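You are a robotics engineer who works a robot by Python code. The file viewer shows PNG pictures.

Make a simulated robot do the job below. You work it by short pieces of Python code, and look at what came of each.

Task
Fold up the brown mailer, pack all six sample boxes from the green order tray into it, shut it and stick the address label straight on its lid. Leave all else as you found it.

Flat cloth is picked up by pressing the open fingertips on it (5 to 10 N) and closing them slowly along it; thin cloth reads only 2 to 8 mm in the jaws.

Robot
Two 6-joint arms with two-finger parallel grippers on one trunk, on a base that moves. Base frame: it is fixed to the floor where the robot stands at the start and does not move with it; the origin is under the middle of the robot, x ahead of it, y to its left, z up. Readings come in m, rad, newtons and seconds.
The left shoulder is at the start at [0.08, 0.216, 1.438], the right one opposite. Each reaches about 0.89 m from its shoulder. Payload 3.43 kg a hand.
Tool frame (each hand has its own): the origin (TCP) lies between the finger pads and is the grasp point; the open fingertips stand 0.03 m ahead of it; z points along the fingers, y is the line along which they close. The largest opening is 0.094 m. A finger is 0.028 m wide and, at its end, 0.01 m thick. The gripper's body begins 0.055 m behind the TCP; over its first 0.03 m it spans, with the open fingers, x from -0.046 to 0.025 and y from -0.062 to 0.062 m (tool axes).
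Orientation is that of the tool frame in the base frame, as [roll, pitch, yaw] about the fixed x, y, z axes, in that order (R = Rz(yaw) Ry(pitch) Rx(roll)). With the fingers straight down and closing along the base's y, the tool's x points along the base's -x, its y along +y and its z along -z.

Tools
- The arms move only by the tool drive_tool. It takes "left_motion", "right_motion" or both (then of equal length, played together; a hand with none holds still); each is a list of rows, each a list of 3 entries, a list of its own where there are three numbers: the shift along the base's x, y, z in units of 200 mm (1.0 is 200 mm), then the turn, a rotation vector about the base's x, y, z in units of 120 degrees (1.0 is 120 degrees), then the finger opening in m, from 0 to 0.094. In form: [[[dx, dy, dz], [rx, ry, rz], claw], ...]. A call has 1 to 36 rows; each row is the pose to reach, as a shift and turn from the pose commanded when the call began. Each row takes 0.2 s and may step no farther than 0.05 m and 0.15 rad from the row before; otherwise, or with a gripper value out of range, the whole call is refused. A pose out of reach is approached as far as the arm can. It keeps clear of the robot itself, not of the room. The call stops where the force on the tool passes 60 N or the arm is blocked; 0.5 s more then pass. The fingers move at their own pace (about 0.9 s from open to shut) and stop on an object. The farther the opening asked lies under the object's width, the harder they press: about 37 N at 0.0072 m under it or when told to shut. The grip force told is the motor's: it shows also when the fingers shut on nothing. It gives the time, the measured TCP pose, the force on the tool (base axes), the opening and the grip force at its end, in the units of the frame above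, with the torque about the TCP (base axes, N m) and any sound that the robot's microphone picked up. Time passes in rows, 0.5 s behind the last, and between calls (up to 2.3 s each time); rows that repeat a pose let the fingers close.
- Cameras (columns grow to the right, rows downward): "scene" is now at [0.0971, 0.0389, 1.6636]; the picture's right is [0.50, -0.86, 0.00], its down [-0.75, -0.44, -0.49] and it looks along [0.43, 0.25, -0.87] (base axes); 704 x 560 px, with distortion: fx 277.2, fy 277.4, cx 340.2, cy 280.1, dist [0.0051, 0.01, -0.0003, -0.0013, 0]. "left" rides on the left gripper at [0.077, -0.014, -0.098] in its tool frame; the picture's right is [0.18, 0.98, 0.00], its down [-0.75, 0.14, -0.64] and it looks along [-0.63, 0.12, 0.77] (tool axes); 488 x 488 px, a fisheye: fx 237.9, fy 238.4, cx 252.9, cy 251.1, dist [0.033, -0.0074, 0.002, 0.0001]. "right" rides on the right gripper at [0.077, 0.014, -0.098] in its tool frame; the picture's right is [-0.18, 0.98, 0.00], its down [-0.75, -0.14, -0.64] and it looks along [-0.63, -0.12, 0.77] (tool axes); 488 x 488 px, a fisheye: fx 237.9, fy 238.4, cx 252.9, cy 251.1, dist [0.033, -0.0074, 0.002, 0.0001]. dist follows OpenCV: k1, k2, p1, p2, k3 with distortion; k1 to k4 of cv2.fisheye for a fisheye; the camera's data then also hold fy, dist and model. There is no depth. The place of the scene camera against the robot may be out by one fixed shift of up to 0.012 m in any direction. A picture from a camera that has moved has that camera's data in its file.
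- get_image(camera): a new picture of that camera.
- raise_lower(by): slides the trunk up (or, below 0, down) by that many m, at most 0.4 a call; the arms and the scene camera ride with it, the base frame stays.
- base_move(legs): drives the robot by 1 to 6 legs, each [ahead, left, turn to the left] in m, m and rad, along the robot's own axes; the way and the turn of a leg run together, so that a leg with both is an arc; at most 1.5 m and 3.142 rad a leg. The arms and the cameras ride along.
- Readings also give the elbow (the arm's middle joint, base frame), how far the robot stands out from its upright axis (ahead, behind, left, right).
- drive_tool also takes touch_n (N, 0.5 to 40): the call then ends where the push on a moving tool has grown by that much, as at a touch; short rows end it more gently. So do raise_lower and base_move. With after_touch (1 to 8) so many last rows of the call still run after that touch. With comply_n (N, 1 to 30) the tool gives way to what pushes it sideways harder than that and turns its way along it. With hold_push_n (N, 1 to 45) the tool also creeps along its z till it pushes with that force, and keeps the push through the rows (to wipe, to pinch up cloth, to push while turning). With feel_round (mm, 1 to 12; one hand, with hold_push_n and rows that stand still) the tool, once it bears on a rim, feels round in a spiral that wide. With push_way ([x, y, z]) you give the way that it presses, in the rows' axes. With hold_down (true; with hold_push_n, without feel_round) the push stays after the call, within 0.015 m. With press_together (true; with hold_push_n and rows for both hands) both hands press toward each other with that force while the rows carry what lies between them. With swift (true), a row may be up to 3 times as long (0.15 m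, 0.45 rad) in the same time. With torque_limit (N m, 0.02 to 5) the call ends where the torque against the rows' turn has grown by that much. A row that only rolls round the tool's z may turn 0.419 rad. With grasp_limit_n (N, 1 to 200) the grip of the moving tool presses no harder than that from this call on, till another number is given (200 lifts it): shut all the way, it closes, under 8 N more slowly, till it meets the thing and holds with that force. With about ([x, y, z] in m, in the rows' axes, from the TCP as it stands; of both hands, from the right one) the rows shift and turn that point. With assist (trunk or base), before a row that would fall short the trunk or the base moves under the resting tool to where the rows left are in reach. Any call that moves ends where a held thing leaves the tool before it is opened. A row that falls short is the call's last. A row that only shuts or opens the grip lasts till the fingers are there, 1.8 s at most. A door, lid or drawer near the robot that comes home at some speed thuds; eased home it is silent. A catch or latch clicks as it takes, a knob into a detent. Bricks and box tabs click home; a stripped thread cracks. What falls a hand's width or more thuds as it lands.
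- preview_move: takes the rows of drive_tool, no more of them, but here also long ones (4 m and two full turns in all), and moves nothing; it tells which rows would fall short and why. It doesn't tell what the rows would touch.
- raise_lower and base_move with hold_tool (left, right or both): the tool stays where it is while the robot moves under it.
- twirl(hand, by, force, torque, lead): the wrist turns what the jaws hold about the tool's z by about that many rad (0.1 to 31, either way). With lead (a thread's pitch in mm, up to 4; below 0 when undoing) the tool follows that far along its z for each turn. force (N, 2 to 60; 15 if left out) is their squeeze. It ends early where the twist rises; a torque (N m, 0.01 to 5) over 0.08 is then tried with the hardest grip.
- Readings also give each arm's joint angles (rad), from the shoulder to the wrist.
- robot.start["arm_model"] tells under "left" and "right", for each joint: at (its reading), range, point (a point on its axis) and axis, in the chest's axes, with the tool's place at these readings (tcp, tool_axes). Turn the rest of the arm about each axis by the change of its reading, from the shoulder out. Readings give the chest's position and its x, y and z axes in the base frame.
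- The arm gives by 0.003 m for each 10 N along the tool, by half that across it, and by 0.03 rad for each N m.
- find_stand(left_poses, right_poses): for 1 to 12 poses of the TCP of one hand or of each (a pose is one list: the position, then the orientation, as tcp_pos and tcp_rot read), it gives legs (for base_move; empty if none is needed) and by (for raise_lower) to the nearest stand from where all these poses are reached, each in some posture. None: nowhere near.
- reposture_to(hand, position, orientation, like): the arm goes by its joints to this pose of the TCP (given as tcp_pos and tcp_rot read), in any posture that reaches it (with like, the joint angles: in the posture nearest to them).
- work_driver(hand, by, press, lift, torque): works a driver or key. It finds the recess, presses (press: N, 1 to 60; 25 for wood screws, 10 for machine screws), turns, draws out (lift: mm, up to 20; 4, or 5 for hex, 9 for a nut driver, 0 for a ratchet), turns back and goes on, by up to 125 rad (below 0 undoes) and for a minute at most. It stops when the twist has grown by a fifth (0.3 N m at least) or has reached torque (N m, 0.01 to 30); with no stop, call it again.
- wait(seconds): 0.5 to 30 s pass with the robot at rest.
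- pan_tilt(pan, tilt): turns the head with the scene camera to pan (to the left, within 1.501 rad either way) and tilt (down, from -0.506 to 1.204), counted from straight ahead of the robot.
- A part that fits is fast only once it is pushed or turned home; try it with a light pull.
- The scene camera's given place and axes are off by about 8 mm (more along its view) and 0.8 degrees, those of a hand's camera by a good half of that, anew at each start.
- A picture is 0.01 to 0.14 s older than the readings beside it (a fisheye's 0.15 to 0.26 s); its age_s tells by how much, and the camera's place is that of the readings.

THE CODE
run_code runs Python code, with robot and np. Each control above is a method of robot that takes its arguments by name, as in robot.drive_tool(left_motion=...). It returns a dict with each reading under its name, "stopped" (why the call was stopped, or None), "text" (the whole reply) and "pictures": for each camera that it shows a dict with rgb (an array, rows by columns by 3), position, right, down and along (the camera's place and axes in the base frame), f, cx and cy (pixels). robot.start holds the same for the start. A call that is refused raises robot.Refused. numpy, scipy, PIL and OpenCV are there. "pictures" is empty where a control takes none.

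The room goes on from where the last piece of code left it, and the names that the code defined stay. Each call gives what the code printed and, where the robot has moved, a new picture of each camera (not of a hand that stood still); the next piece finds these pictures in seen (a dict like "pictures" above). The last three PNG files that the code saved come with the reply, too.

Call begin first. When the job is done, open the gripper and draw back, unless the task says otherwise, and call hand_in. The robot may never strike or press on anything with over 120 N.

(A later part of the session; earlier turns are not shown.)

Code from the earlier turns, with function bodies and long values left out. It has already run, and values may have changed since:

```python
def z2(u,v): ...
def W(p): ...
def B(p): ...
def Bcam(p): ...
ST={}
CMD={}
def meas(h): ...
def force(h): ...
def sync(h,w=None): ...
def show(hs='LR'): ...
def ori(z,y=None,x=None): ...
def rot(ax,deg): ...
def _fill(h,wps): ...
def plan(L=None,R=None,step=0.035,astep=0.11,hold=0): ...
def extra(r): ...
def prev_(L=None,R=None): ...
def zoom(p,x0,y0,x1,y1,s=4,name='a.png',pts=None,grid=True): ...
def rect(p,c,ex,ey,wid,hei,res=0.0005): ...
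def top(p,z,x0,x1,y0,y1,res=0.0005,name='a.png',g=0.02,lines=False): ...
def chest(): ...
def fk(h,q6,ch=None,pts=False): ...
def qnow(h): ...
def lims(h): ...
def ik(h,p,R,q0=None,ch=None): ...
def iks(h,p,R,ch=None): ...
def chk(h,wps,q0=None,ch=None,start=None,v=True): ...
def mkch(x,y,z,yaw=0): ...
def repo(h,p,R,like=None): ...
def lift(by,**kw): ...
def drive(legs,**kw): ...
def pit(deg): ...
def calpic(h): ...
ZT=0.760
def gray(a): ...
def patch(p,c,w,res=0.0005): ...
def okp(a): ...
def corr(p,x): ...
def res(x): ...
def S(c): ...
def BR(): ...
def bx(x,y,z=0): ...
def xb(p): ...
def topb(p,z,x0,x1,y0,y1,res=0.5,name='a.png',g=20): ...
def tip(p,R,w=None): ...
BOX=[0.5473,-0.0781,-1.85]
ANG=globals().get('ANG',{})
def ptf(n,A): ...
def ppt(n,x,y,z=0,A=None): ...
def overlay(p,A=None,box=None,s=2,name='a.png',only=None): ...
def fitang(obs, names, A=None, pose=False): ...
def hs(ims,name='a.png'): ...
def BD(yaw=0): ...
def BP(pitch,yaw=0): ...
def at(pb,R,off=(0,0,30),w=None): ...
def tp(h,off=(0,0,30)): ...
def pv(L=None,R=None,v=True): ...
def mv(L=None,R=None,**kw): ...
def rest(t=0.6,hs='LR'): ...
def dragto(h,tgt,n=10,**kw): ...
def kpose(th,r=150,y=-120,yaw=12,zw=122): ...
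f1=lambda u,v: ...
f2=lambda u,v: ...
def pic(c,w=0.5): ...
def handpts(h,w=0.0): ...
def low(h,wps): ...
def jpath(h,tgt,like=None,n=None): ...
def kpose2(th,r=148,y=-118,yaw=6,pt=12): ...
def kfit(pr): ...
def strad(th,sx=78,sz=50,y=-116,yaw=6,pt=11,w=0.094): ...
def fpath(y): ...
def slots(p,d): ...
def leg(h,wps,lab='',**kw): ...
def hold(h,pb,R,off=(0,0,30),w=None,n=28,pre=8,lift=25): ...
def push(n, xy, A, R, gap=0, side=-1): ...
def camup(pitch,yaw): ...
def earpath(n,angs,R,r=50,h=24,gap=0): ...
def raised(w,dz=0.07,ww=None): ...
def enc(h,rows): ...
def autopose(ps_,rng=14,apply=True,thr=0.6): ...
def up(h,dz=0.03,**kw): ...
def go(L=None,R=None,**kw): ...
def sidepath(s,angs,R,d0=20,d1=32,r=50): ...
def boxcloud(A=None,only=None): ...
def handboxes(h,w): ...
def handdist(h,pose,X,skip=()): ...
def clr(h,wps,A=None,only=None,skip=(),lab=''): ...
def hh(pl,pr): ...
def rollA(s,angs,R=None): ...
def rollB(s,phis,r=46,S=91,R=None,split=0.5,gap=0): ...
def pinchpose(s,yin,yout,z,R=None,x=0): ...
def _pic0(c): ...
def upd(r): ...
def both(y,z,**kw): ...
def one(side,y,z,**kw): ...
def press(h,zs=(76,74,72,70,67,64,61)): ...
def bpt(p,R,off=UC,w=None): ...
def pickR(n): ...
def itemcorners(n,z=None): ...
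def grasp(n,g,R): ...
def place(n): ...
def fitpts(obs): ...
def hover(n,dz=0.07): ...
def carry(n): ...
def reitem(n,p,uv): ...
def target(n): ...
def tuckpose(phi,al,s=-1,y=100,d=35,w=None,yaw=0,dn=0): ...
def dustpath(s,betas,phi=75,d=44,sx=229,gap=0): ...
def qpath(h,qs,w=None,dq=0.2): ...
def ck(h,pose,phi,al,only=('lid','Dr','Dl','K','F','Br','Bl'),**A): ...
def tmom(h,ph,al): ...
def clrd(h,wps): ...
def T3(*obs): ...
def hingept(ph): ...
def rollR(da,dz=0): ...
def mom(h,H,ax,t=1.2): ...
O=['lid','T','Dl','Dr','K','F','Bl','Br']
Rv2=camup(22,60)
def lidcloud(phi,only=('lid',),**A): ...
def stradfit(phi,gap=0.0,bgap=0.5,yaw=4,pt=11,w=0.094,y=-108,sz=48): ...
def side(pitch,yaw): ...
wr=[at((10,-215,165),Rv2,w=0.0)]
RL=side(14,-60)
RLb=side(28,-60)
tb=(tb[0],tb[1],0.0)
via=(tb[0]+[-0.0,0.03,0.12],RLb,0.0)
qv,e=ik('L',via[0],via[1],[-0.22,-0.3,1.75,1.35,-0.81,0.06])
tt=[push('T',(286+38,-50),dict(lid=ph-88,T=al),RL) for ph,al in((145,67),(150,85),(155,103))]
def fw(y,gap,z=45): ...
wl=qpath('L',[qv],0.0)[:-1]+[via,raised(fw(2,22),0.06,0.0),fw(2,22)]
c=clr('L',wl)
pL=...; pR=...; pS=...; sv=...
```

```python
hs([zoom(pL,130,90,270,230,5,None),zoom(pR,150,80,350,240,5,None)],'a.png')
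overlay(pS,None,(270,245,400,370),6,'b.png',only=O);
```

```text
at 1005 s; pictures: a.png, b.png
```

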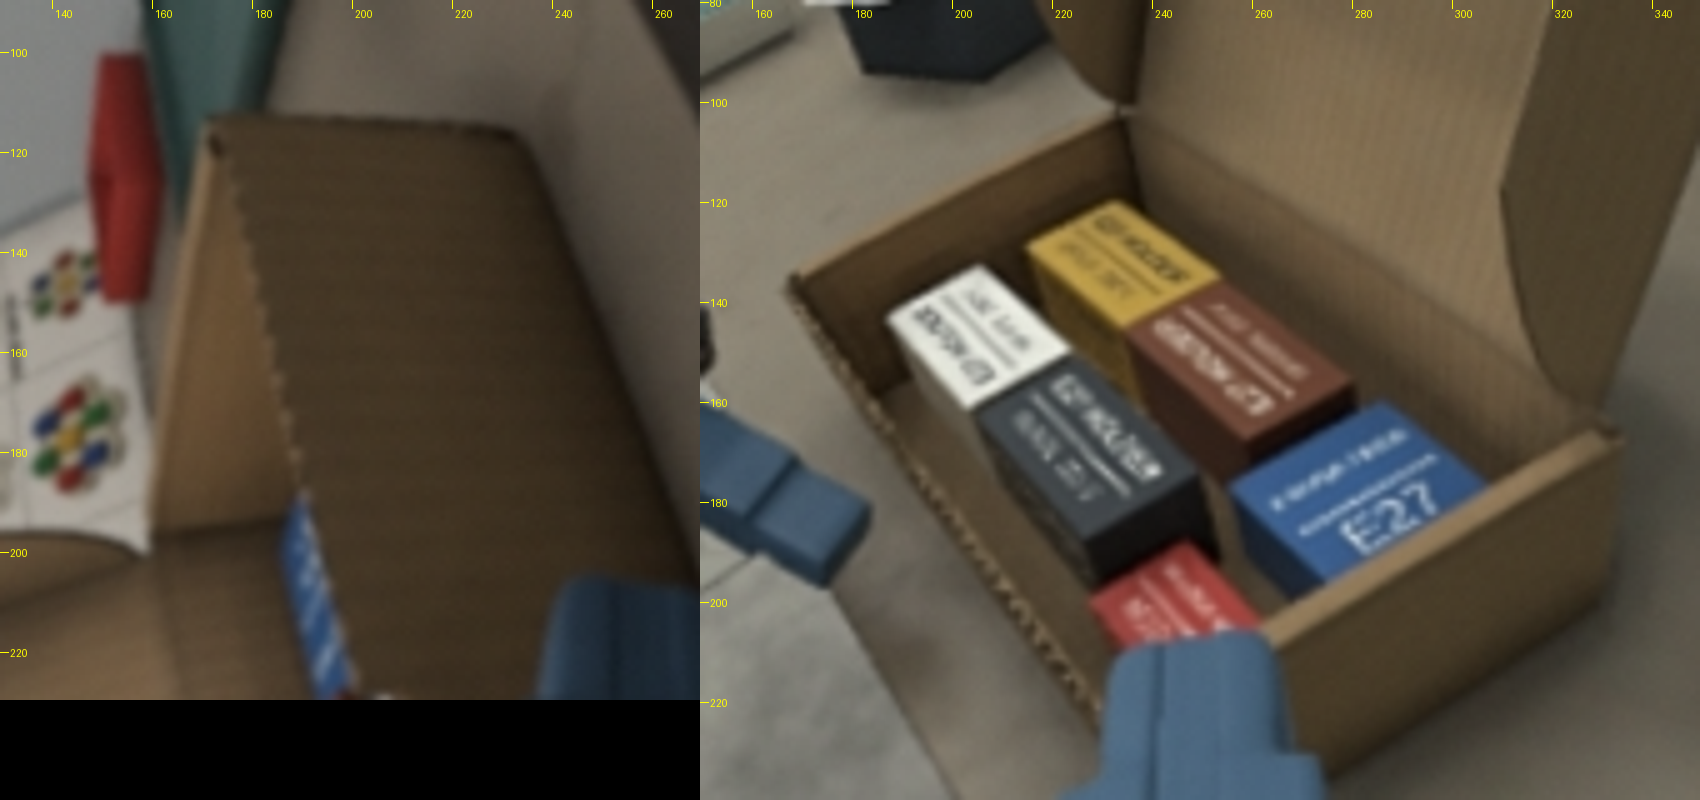

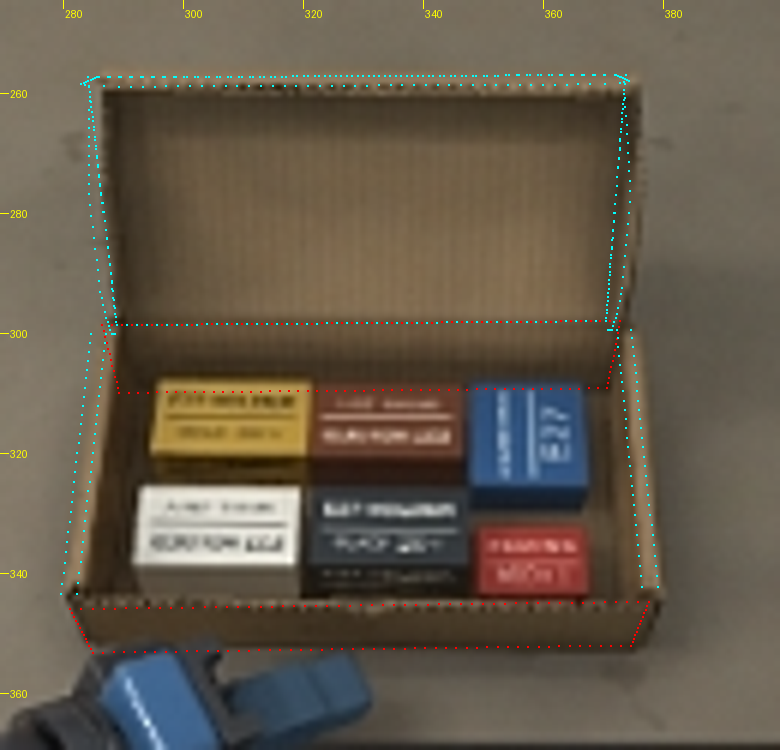

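```python
fitpts([(pL,(-75,-140,70),(171,113.5)),(pL,(-75,-140,1),(233,116)),(pL,(73,-131,70),(160,196)),(pR,(-76,140,70),(167,135)),(pR,(73,131,70),(234,103.5)),(pR,(76,-140,69),(334,167)),(pR,(75,-140,1),(330,199)),
  (pS,(-75,140,70),(280.3,343)),(pS,(-75,-140,70),(380,343)),(pS,(73,-140,70),(375.5,299))])
ANG.update(F=87,K=88)
SP={ph:stradfit(ph) for ph in(68,80,95,110,125,140,150,155,160)}
for ph,(P,th,sx) in SP.items():
    X,N=boxcloud(dict(lid=ph-ANG['K'],T=70));d=handdist('R',P,X,('tip+','f+','tip-','f-'))
    print(ph,round(th,1),round(sx,1),'other clr',round(d[0],1),d[1],N[d[2]],'minz',((P[0]+handpts('R',0.094)@P[1].T)[:,2].min()-ZT).round(3),ik('R',P[0],P[1],[0.2,0.4,0.9,1.35,-1.65,0])[0].round(2))
s0=strad(SP[68][1]-6,SP[68][2]+9,48,-108,4,11);s00=strad(SP[68][1]-6,SP[68][2]+9,55,-180,4,11)
q0,e=ik('R',s00[0],s00[1],[0.3,0.4,0.9,1.35,-1.65,0.3]);print(q0,e)
wr=qpath('R',[[0.6,0.3,1.4,1.3,-1.85,1.0],q0],0.094)[:-1]+[s00];c=clr('R',wr);clr('R',wr+[s0]);chk('R',wr+[s0]);X=low('R',wr);print(X.min(0),X.max(0))
wl=[fw(-20,15),fw(-80,15)];clr('L',wl);print(hh(fw(-80,0),SP[140][0]),hh(fw(-80,0),SP[155][0]))
```

```text
BOX [ 0.5747 -0.0731 -0.1931] shift [ 2.8 -3.8 -0.9] res [ 1.   0.6  1.7  0.1  1.   1.9 -0.9  0.3 -0.4 -0.7  1.2  1.2  0.4  1.8  0.3 -0.1  0.3  0.1  0.7 -0.6]
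68 71.2 82.2 other clr 32.3 r+ Dr minz 0.033 [ 0.2   0.76  0.22  1.34 -1.56 -0.29]
80 81.1 80.6 other clr 30.1 r+ lid minz 0.037 [ 0.2   0.6   0.55  1.35 -1.6  -0.29]
95 94.1 80.2 other clr 28.1 r+ lid minz 0.041 [ 0.2   0.52  0.71  1.35 -1.62 -0.44]
110 107.8 81.2 other clr 27.3 r+ lid minz 0.041 [ 0.2   0.46  0.81  1.35 -1.63 -0.63]
125 120.1 81.9 other clr 28.1 r+ lid minz 0.042 [ 0.2   0.42  0.87  1.35 -1.64 -0.83]
140 132.9 83.1 other clr 30.5 r+ lid minz 0.043 [ 0.21  0.39  0.91  1.35 -1.65 -1.04]
150 141.5 83.7 other clr 32.8 r+ lid minz 0.031 [ 0.21  0.37  0.92  1.35 -1.65 -1.2 ]
155 145.6 84.0 other clr 34.2 r+ lid minz 0.024 [ 0.21  0.36  0.93  1.35 -1.65 -1.27]
160 149.9 84.1 other clr 35.6 r+ lid minz 0.018 [ 0.21  0.36  0.93  1.35 -1.65 -1.35]
[ 0.3215  0.7937  0.2183  1.2697 -1.6177 -0.1825] 0.01565397609104317
  clr  R 43.2 tip- Sr row 35 / 36 | over bench minz 38
  clr  R 10.1 f- Ker row 43 / 44 | over bench minz 31
R maxerr 0.0157 at 9 / 12 qmin [ 0.19 -0.07  0.22  1.24 -1.85 -0.18] qmax [ 0.64  0.79  1.84  1.34 -1.53  1.54] end [ 0.19  0.77  0.22  1.34 -1.53 -0.18] elbow minz 0.978 maxdq 0.2
[ 0.3491 -0.6157  0.7976] [ 0.761  -0.2373  1.0865]
  clr  L 16.5 tip- F row 3 / 9 | over bench minz 29
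(114.7, 'tip-') (92.3, 'tip-')
at 1005 s; pictures: none, as the robot has not moved
```

```python
up('L',0.015)
lift(-0.05,hold_tool='both')
q0,e=ik('R',s00[0],s00[1],[0.3,0.4,0.9,1.35,-1.65,0.3]);print(q0,e)
wr=qpath('R',[[0.6,0.3,1.5,1.3,-1.85,1.0],q0],0.094)[:-1]+[s00];c=clr('R',wr);chk('R',wr+[s0]+[SP[p][0] for p in SP]);X=low('R',wr);print(X.min(0),X.max(0))
wl=[fw(-20,15),fw(-80,15)];c2=clr('L',wl)
tt=[push('T',(286+38,-70),dict(lid=ph-88,T=al),RL) for ph,al in((145,67),(150,85),(155,103))]
if c>15 and c2>8 and e<1e-3 and pv(L=wl+tt) and pv(R=wr+[s0]):
    go(L=wl,quiet=True);go(L=[fw(-80,1.5)],step=0.008,hold=1)
    go(R=wr,hold=2)
    pL=pic('L');pR=pic('R',0)
    hs([overlay(pL,s=1.8,name=None,only=O),overlay(pR,s=1.8,name=None,only=O+['Sr'])],'a.png')
```

```text
[] chest [ 0.0796 -0.0896  1.2936]
t 1007.2 stopped: None 
  L p [ 0.4526 -0.0432  0.8316] z [ 0.45 -0.76 -0.47] y [-0.24  0.41 -0.88] F [-0.4 -0.6  0.4] T [ 0.    0.01 -0.01] w 0.0002 g 25.7 err [0. 0. 0.] q [-0.08 -0.43  2.06  0.96 -1.07  0.38]
  R p [ 0.4766 -0.3081  0.936 ] z [ 0.44  0.82 -0.37] y [ 0.88 -0.48 -0.  ] F [-0.6  0.2  0.3] T [-0.   -0.01 -0.01] w 0.0002 g 28.7 err [0. 0. 0.] q [ 0.65 -0.17  2.12  1.26 -1.84  1.88]
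[ 0.3203  0.7114  0.5139  1.3038 -1.7316  0.0249] 6.275781023304715e-10
  clr  R 43.2 tip- Sr row 38 / 39 | over bench minz 38
R maxerr 0.0000 at 12 / 25 qmin [ 0.19 -0.08  0.51  1.27 -1.85 -1.17] qmax [ 0.64  0.71  2.    1.37 -1.63  1.7 ] end [ 0.21  0.3   1.17  1.36 -1.69 -1.17] elbow minz 0.93 maxdq 0.2
[ 0.346  -0.6162  0.7976] [ 0.761  -0.2373  1.0749]
  clr  L 16.5 tip- F row 3 / 9 | over bench minz 29
  preview: every row is in reach
  preview: every row is in reach
t 1009.0 stopped: None 
  L p [ 0.4674 -0.1318  0.8192] z [ 0.45 -0.76 -0.46] y [-0.24  0.4  -0.89] F [ 0.5 -0.   0. ] T [-0.01  0.03 -0.02] w 0.0002 g 25.8 err [ 0.3 -1.8  0.1] q [-0.44 -0.32  1.94  0.78 -0.78  0.65]
t 1014.0 stopped: None 
  R p [ 0.6977 -0.2776  0.8631] z [ 0.07  0.98 -0.19] y [0.42 0.14 0.9 ] F [-0.1 -0.9 -0.5] T [ 0.   -0.02  0.  ] w 0.094 g 0.1 err [ 0.2 -0.4  1.2] q [ 0.32  0.72  0.51  1.3  -1.74  0.02]
at 1015 s; pictures: scene, right, left, a.png
```

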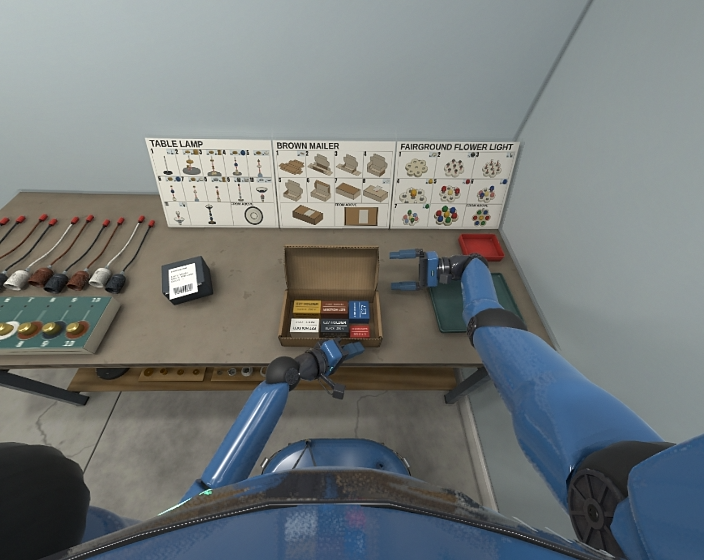

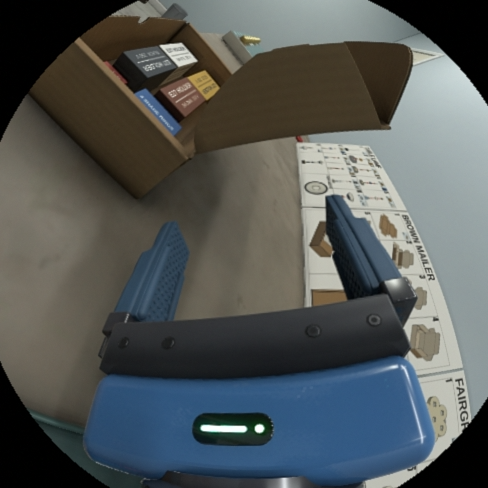

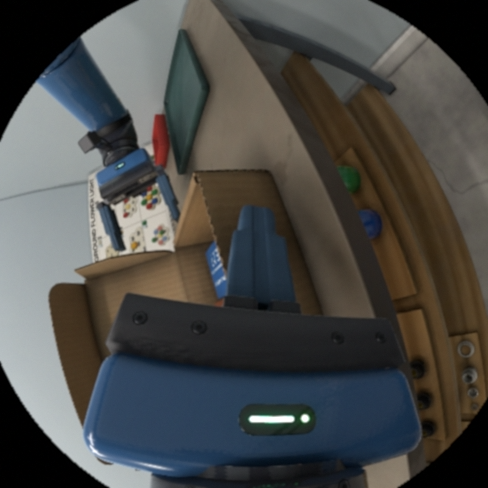

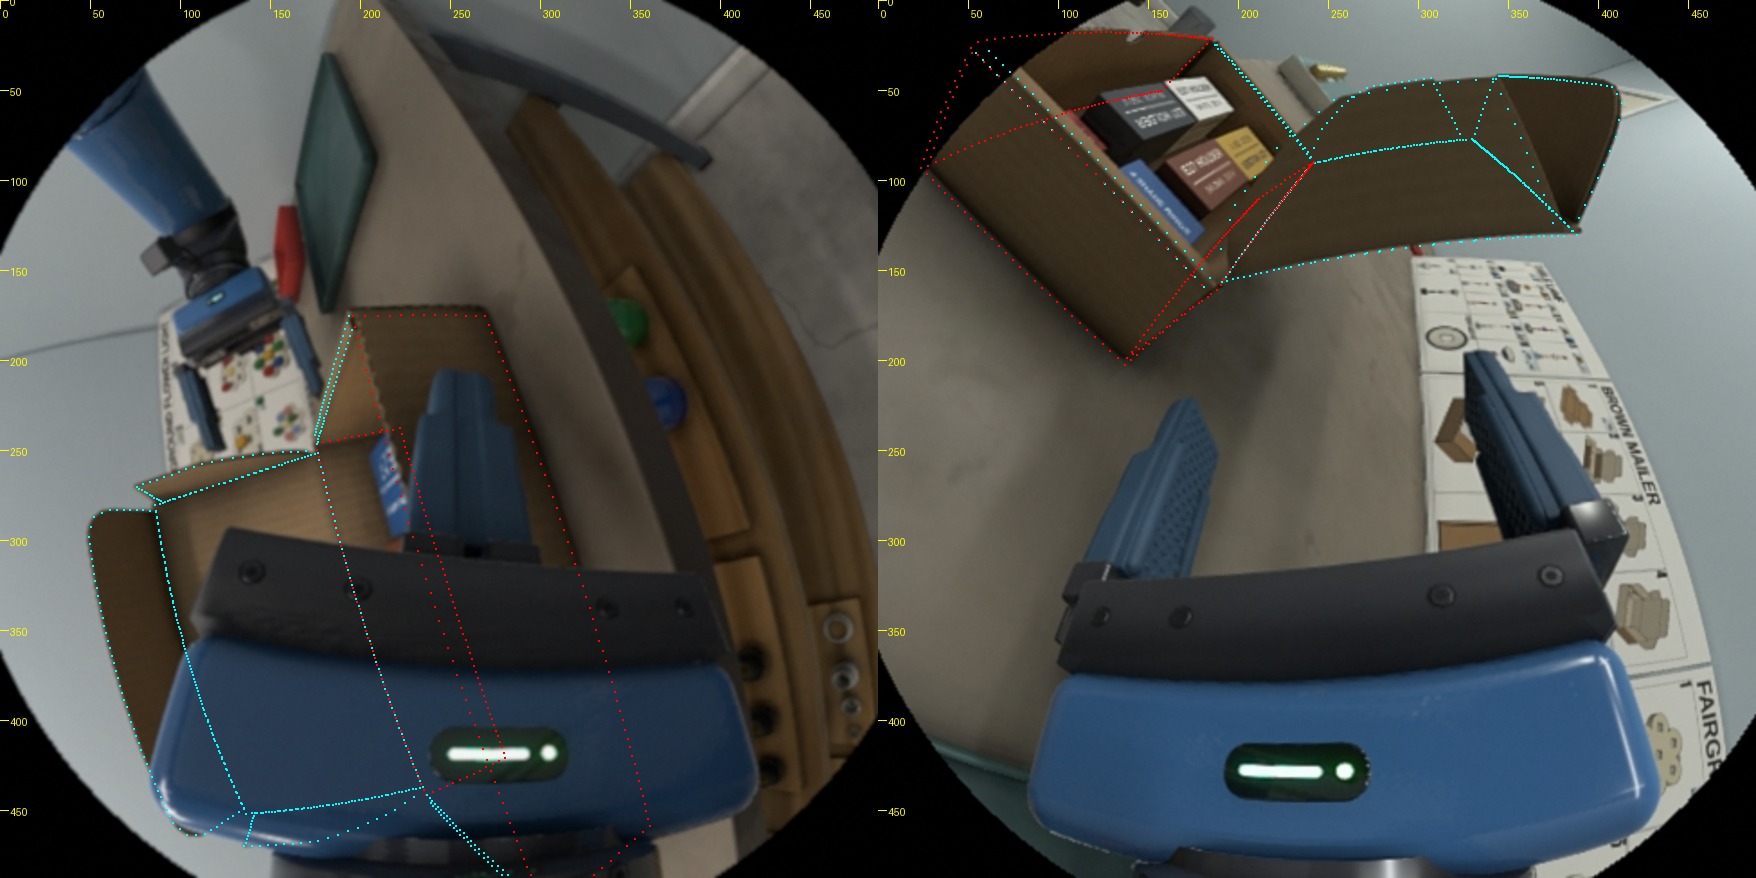

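```python
leg('R',[s0],'in',step=0.02)
def off(P,dx): return (P[0]+BR()@[dx/1000,0,0],P[1],P[2])
leg('R',[off(SP[68][0],1.5),off(SP[80][0],1.5),off(SP[95][0],1.5)],'95',step=0.008,astep=0.06)
leg('R',[off(SP[110][0],1),off(SP[125][0],1)],'125',step=0.008,astep=0.06)
ANG.update(lid=125-88)
pL=pic('L');pR=pic('R',0);pS=pic('S',0)
hs([overlay(pL,s=1.8,name=None,only=O),overlay(pR,s=1.8,name=None,only=O+['Sr'])],'a.png')
zoom(pS,265,255,405,365,7,'b.png');
```

```text
in F [0.2 0.4 0.2] err [-0.4 -1.7  0.1] other F [1.1 0.2 0.6]
95 F [1.9 0.6 0.7] err [ 1.7 -0.5 -0.1] other F [-1.8  0.2  0.8]
125 F [1.3 0.5 2.2] err [-0.  -0.3  0.8] other F [-2.   0.6 -0.4]
at 1021 s; pictures: scene, right, a.png, b.png
```

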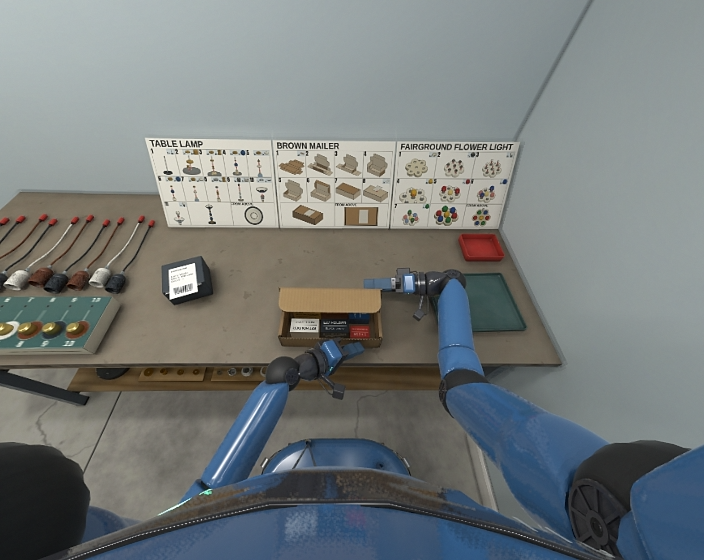

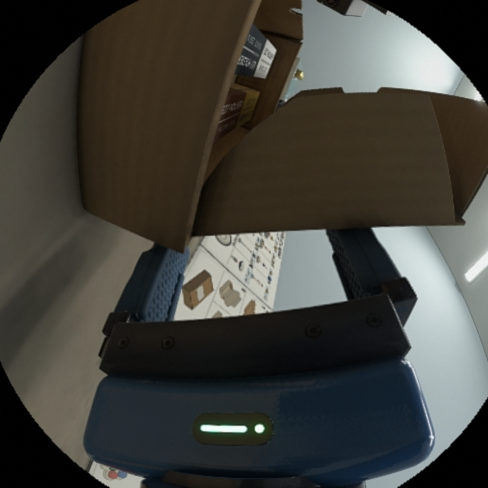

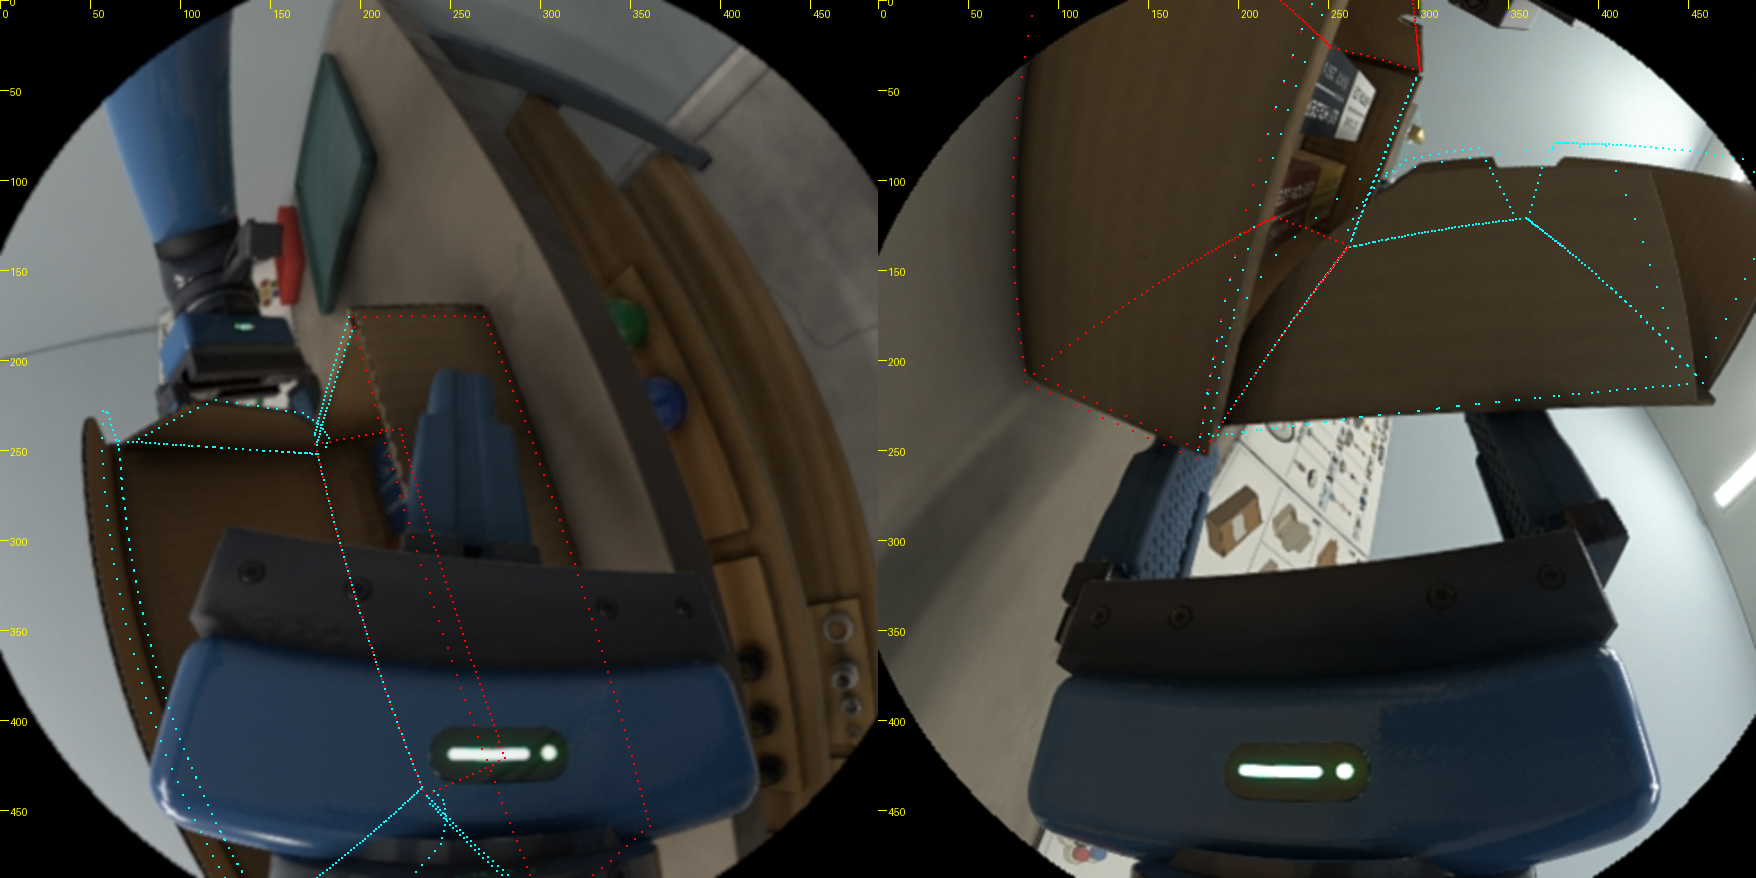

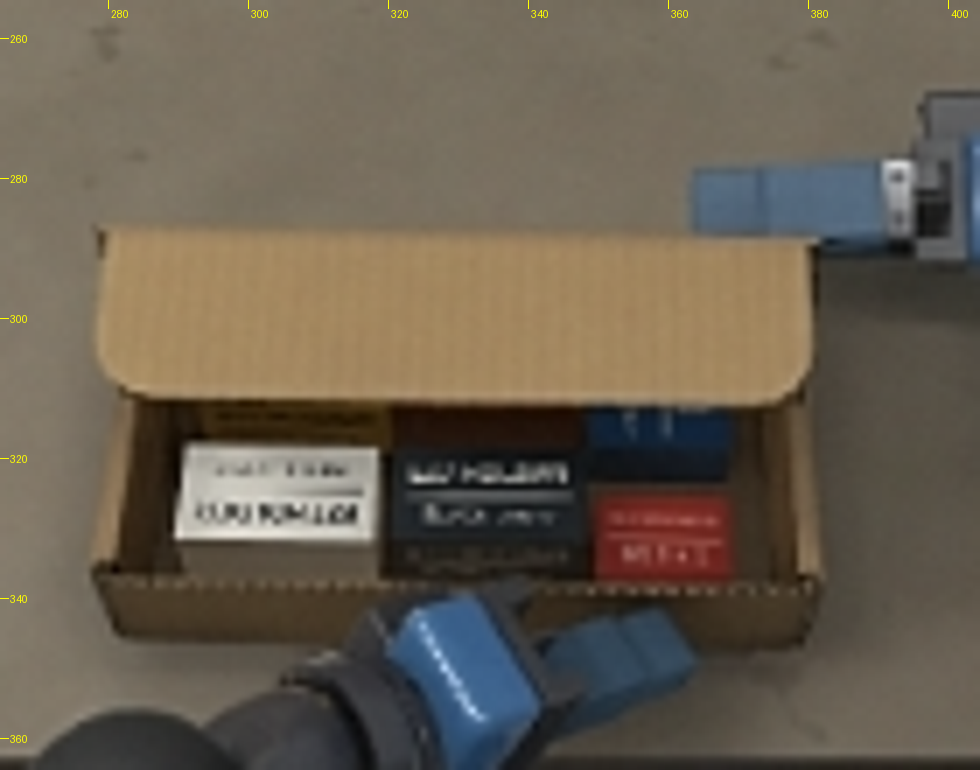

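```python
for ph in(125,130,135,140,147):
    X,N=boxcloud(dict(lid=ph-88,T=66),('T','lid','Dr','Dl'));print(ph,handdist('L',CMD['L'],X)[:2])
leg('R',[off(stradfit(131)[0],0.5)],'131',step=0.008,astep=0.06)
go(L=[(CMD['L'][0]+[-0.05,0.01,0],)],step=0.015,quiet=True)
X,N=boxcloud(dict(lid=147-88,T=66),('T','lid','Dr','Dl'));print(handdist('L',CMD['L'],X)[:2])
leg('R',[SP[140][0]],'140',step=0.008,astep=0.06)
leg('R',[SP[150][0]],'150',step=0.008,astep=0.06)
ANG.update(lid=146.5-88)
pL=pic('L');pR=pic('R',0);pS=pic('S',0)
hs([overlay(pL,s=1.8,name=None,only=O),overlay(pR,s=1.8,name=None,only=O+['Sr'])],'a.png')
zoom(pS,265,255,405,365,7,'b.png');
```

```text
125 (np.float64(44.23180638380608), 'body')
130 (np.float64(28.931084617258385), 'body')
135 (np.float64(14.074382887255014), 'body')
140 (np.float64(6.019553273889708), 'body')
147 (np.float64(-0.29562042341177985), 'block')
131 F [3.5 0.3 1.5] err [ 0.6 -0.3  0.7] other F [-3.4  0.3  0.8]
(np.float64(43.137749420567914), 'block')
140 F [1.5 0.1 3.4] err [-0.6 -0.   1.1] other F [ 0.  -0.2  0.3]
150 F [2.8 1.2 4.4] err [-0.  -1.3  1.4] other F [0.2 0.6 0.3]
at 1027 s; pictures: scene, right, left, a.png, b.png
```

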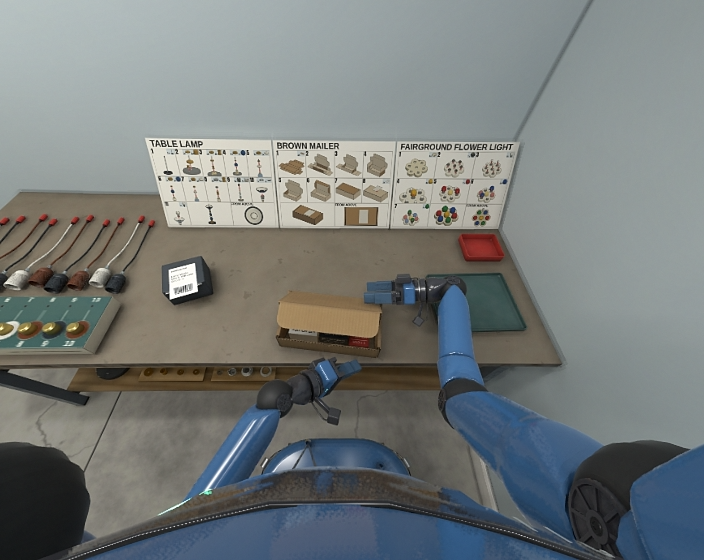

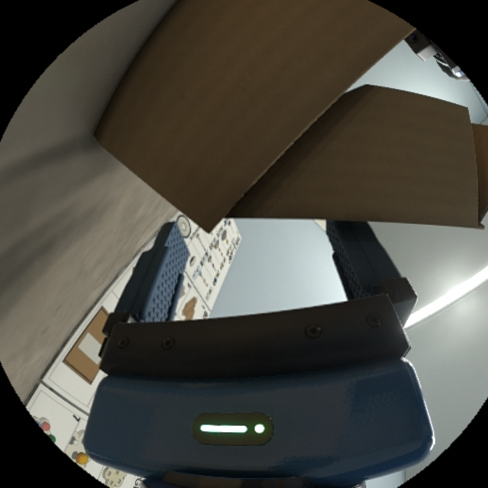

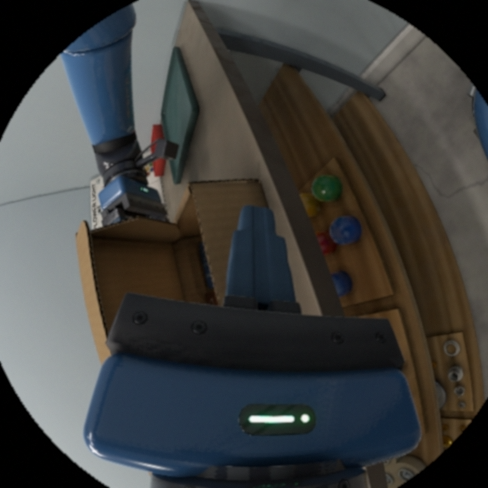

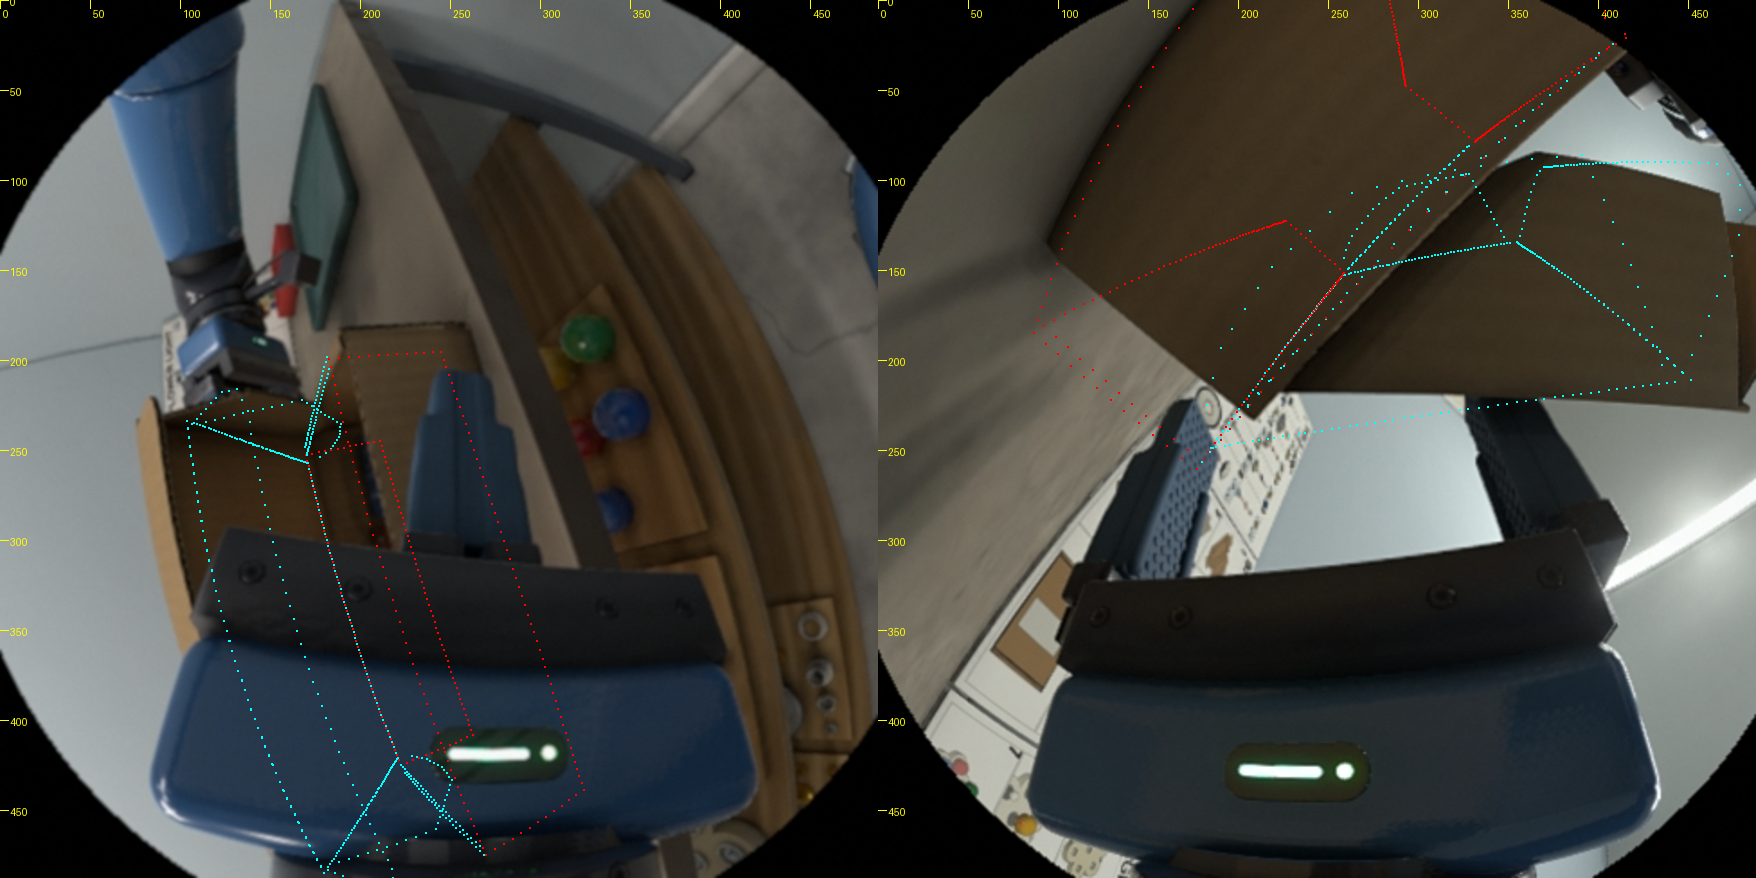

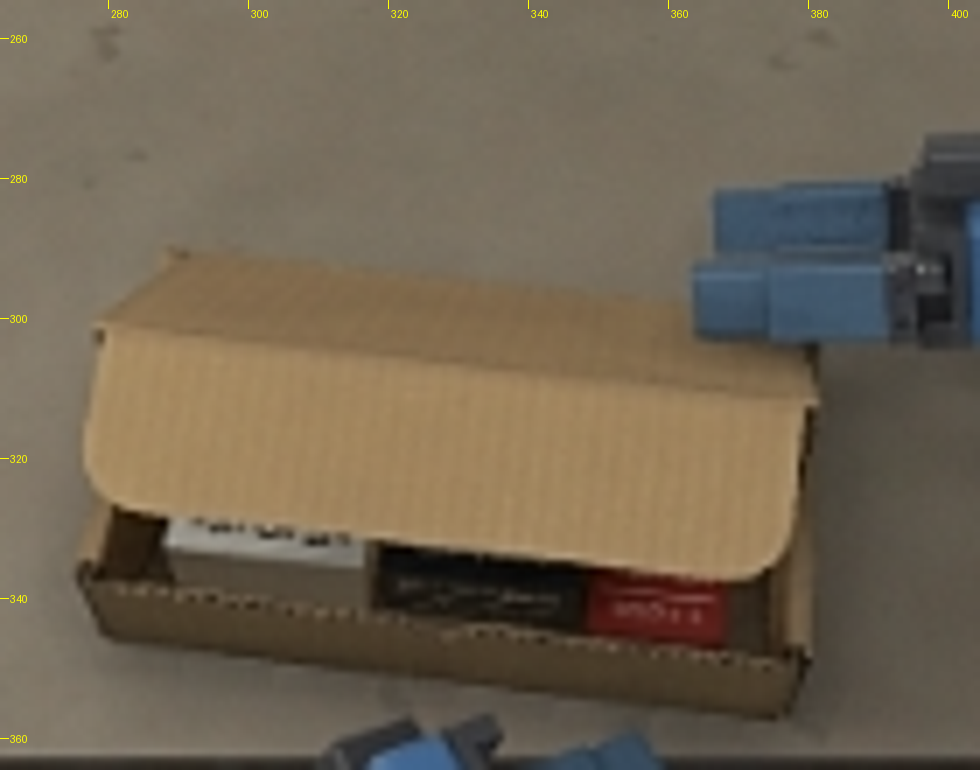

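```python
B0=list(BOX)
fitpts([(pS,(-75,140,70),(275.8,335)),(pS,(-75,-140,70),(380.3,347.3)),(pS,(-75,140,1),(279,345)),(pS,(-75,-140,1),(376.5,356.7)),(pS,(76,135,69),(288,290.3)),(pL,(-75,-140,70),(189,181.5)),(pL,(-75,-140,1),(258,179)),(pR,(76,-140,1),(94,133)),(pR,(76,-140,69),(209,232))])
fitang([(pR,'lid',(286,-127.5),(483,227)),(pS,'lid',(286,-127.5),(381.3,311.5)),(pS,'lid',(286,127.5),(278,301)),(pS,'T',(348,0),(328,332.5)),(pR,'Dr',(258,-187),(369,85))],['lid','T','Dr'])
print('phi',ANG['lid']+88);B1=list(BOX)
for pt_,yw in((12,-45),(10,-50),(8,-40),(14,-40)):
    Rr=side(pt_,yw);BOX[:]=B0
    t=push('F',(-74-42,-95),{},Rr);t=(t[0],t[1],0.0)
    o=[round(handdist('L',t,boxcloud(dict(lid=ph-88,T=66),('T','lid'))[0])[0]) for ph in(135,140,145,150,155)]
    X=t[0]+handpts('L',0)@t[1].T
    q,e=ik('L',t[0],t[1]);print(pt_,yw,o,q.round(2),'low pts',X[X[:,2].argsort()[:2]].round(3).tolist())
BOX[:]=B1
```

```text
BOX [ 0.5551 -0.073  -6.8336] shift [-19.7   0.   -6.6] res [-1.1  1.7  0.   1.3  0.   1.7  0.6  1.2  1.1 -0.4 -1.3  1.5  2.3  0.1 -2.4  1.5 -1.9 -3.5]
{'lid': np.float64(51.6), 'T': np.float64(102.5), 'Dr': np.float64(132.1)} BOX [ 0.5551 -0.073  -6.8336] res [  3.8 -27.   -0.7   5.9  -0.8   5.4  -0.7  -0.2  45.5  22.9]
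phi 139.5549932039197
12 -45 [40, 27, 18, 16, 7] [-0.56 -0.36  1.76  1.42 -0.35  0.08] low pts [[0.433, -0.086, 0.759], [0.405, -0.108, 0.759]]
10 -50 [45, 31, 21, 19, 12] [-0.58 -0.36  1.73  1.62 -0.29 -0.1 ] low pts [[0.432, -0.089, 0.756], [0.459, -0.066, 0.756]]
8 -40 [56, 43, 34, 31, 26] [-0.77 -0.36  1.71  0.65  0.11  0.93] low pts [[0.422, -0.1, 0.753], [0.445, -0.073, 0.753]]
14 -40 [47, 35, 28, 28, 20] [-0.77 -0.37  1.79 -0.58 -0.12  2.17] low pts [[0.395, -0.124, 0.763], [0.418, -0.097, 0.763]]
at 1027 s; pictures: none, as the robot has not moved
```

```python
ANG.update(lid=45,T=66,Dr=93)
fitang([(pR,'lid',(286,-127.5),(483,227)),(pS,'lid',(286,-127.5),(381.3,311.5)),(pS,'lid',(286,127.5),(278,301)),(pS,'T',(348,0),(328,332.5)),(pR,'Dr',(258,-187),(467,107))],['lid','T'])
print('phi',ANG['lid']+88)
hs([overlay(pL,s=1.8,name=None,only=O),overlay(pR,s=1.8,name=None,only=O+['Sr'])],'a.png')
RB2=side(17,-52)
def br(y,gap,z=52):
    t=push('F',(-74-z,y),{},RB2,gap=gap);return (t[0],t[1],0.0)
b0=br(-95,12);b1=br(-95,0);BOX[:]=B0;b2=br(-95,0)
print([round(handdist('L',b2,boxcloud(dict(lid=ph-88,T=66),('T','lid'))[0])[0]) for ph in(135,140,145,150,155)],[round(handdist('L',b2,boxcloud(None,('F',))[0],('tip+','tip-'))[0])])
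BOX[:]=B1
clr('L',[b0]);chk('L',[b0,b1,b2]);pv(L=[b0,b1,b2]);X=low('L',[b0,b1,b2]);print(X[X[:,2].argsort()[:2]].round(3))
```

```text
{'lid': np.float64(45.1), 'T': np.float64(78.8)} BOX [ 0.5551 -0.073  -6.8336] res [-3.6  0.9  0.1 -0.6 -0.5 -1.  -1.8 -1.5 -5.6 -0.9]
phi 133.0755056057742
[22, 12, 10, 1, -4] [13]
  clr  L 13.4 tip- F row 3 / 4 | over bench minz 40
L maxerr 0.0000 at 1 / 3 qmin [-0.49 -0.45  1.84  1.14 -0.6   0.28] qmax [-0.46 -0.33  1.91  1.18 -0.56  0.32] end [-0.46 -0.33  1.84  1.14 -0.6   0.32] elbow minz 0.939 maxdq 0.08
  preview: every row is in reach
[[ 0.429 -0.046  0.777]
 [ 0.398 -0.065  0.777]]
at 1027 s; pictures: scene, a.png
```

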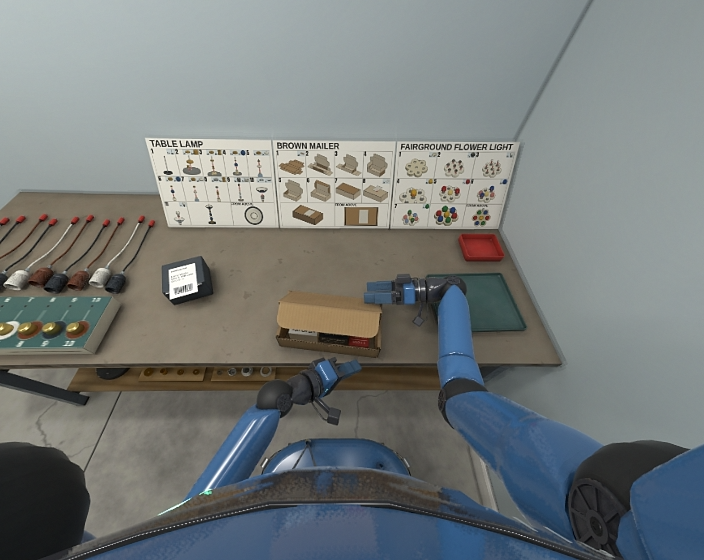

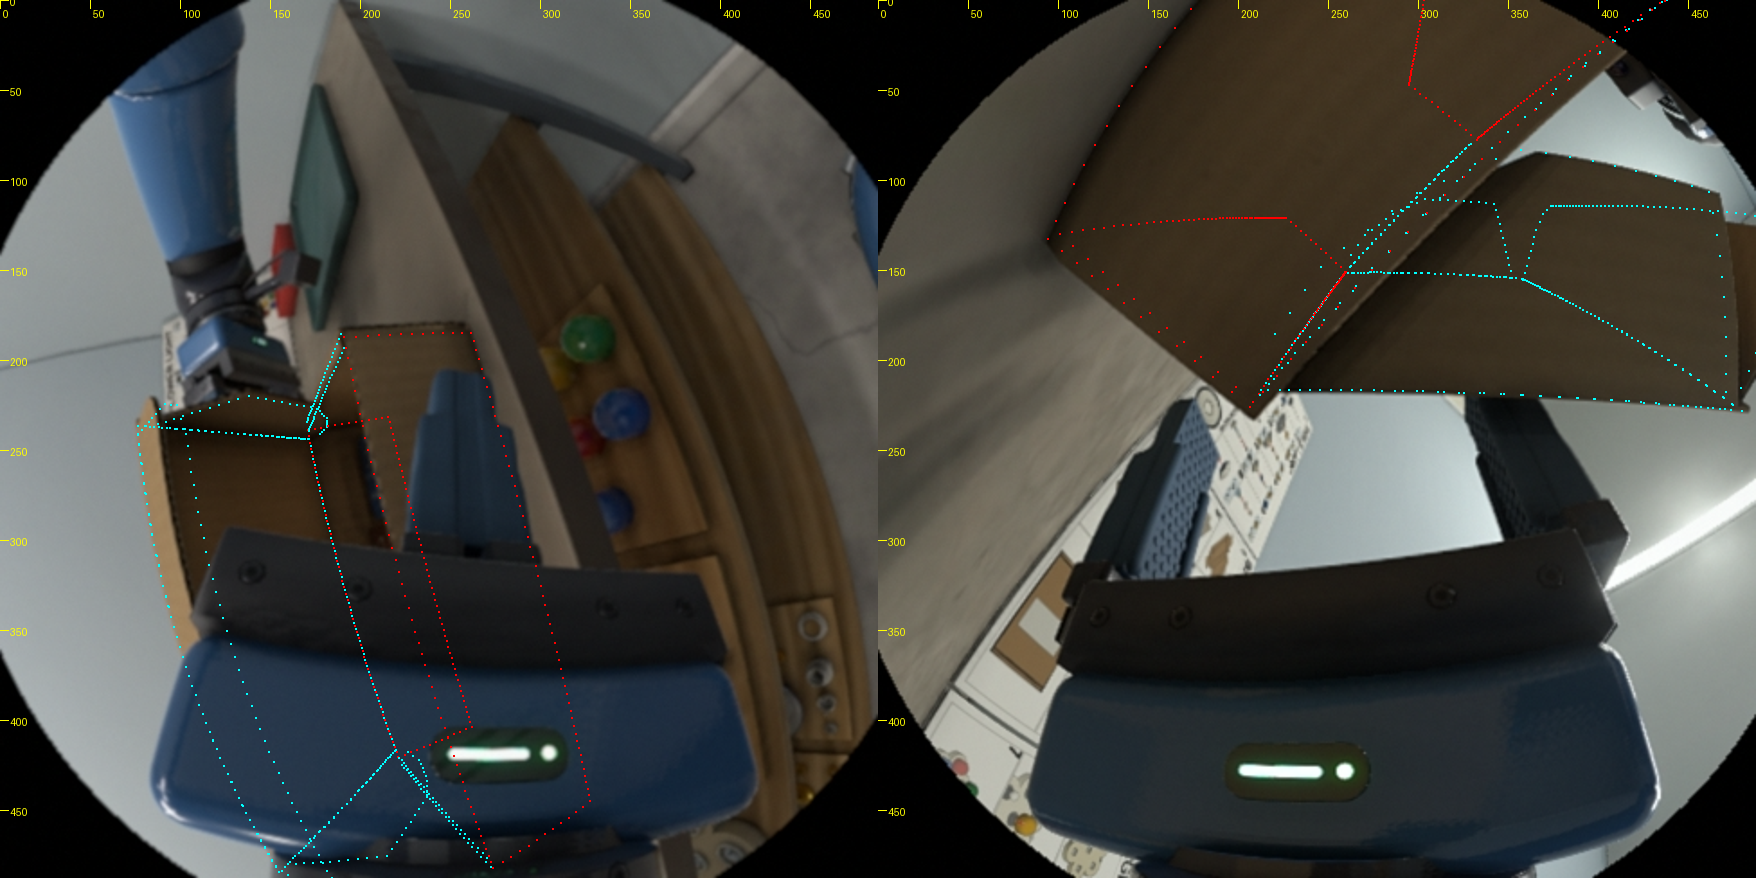

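```python
ANG.update(T=66)
go(L=[b0],quiet=True)
mid=((b1[0]+b2[0])/2,b1[1],0.0)
leg('L',[b1,mid],'half',step=0.005)
leg('L',[(b2[0]-[0.001,0,0],b2[1],0.0)],'full',step=0.004)
BOX[:]=B0;ANG.update(lid=146.5-88)
pL=pic('L');pR=pic('R',0);pS=pic('S',0)
hs([overlay(pL,s=1.8,name=None,only=O),overlay(pR,s=1.8,name=None,only=O+['Sr'])],'a.png')
overlay(pS,None,(265,255,405,365),7,'b.png',only=O);
```

```text
half F [-4.5 -0.8  0.1] err [-2.  -1.4  0.9] other F [2.5 0.6 3.2]
full F [-4.  -0.5  2. ] err [-1.5 -1.7 -0. ] other F [ 3.4 -0.4  2.7]
at 1032 s; pictures: scene, left, a.png, b.png
```

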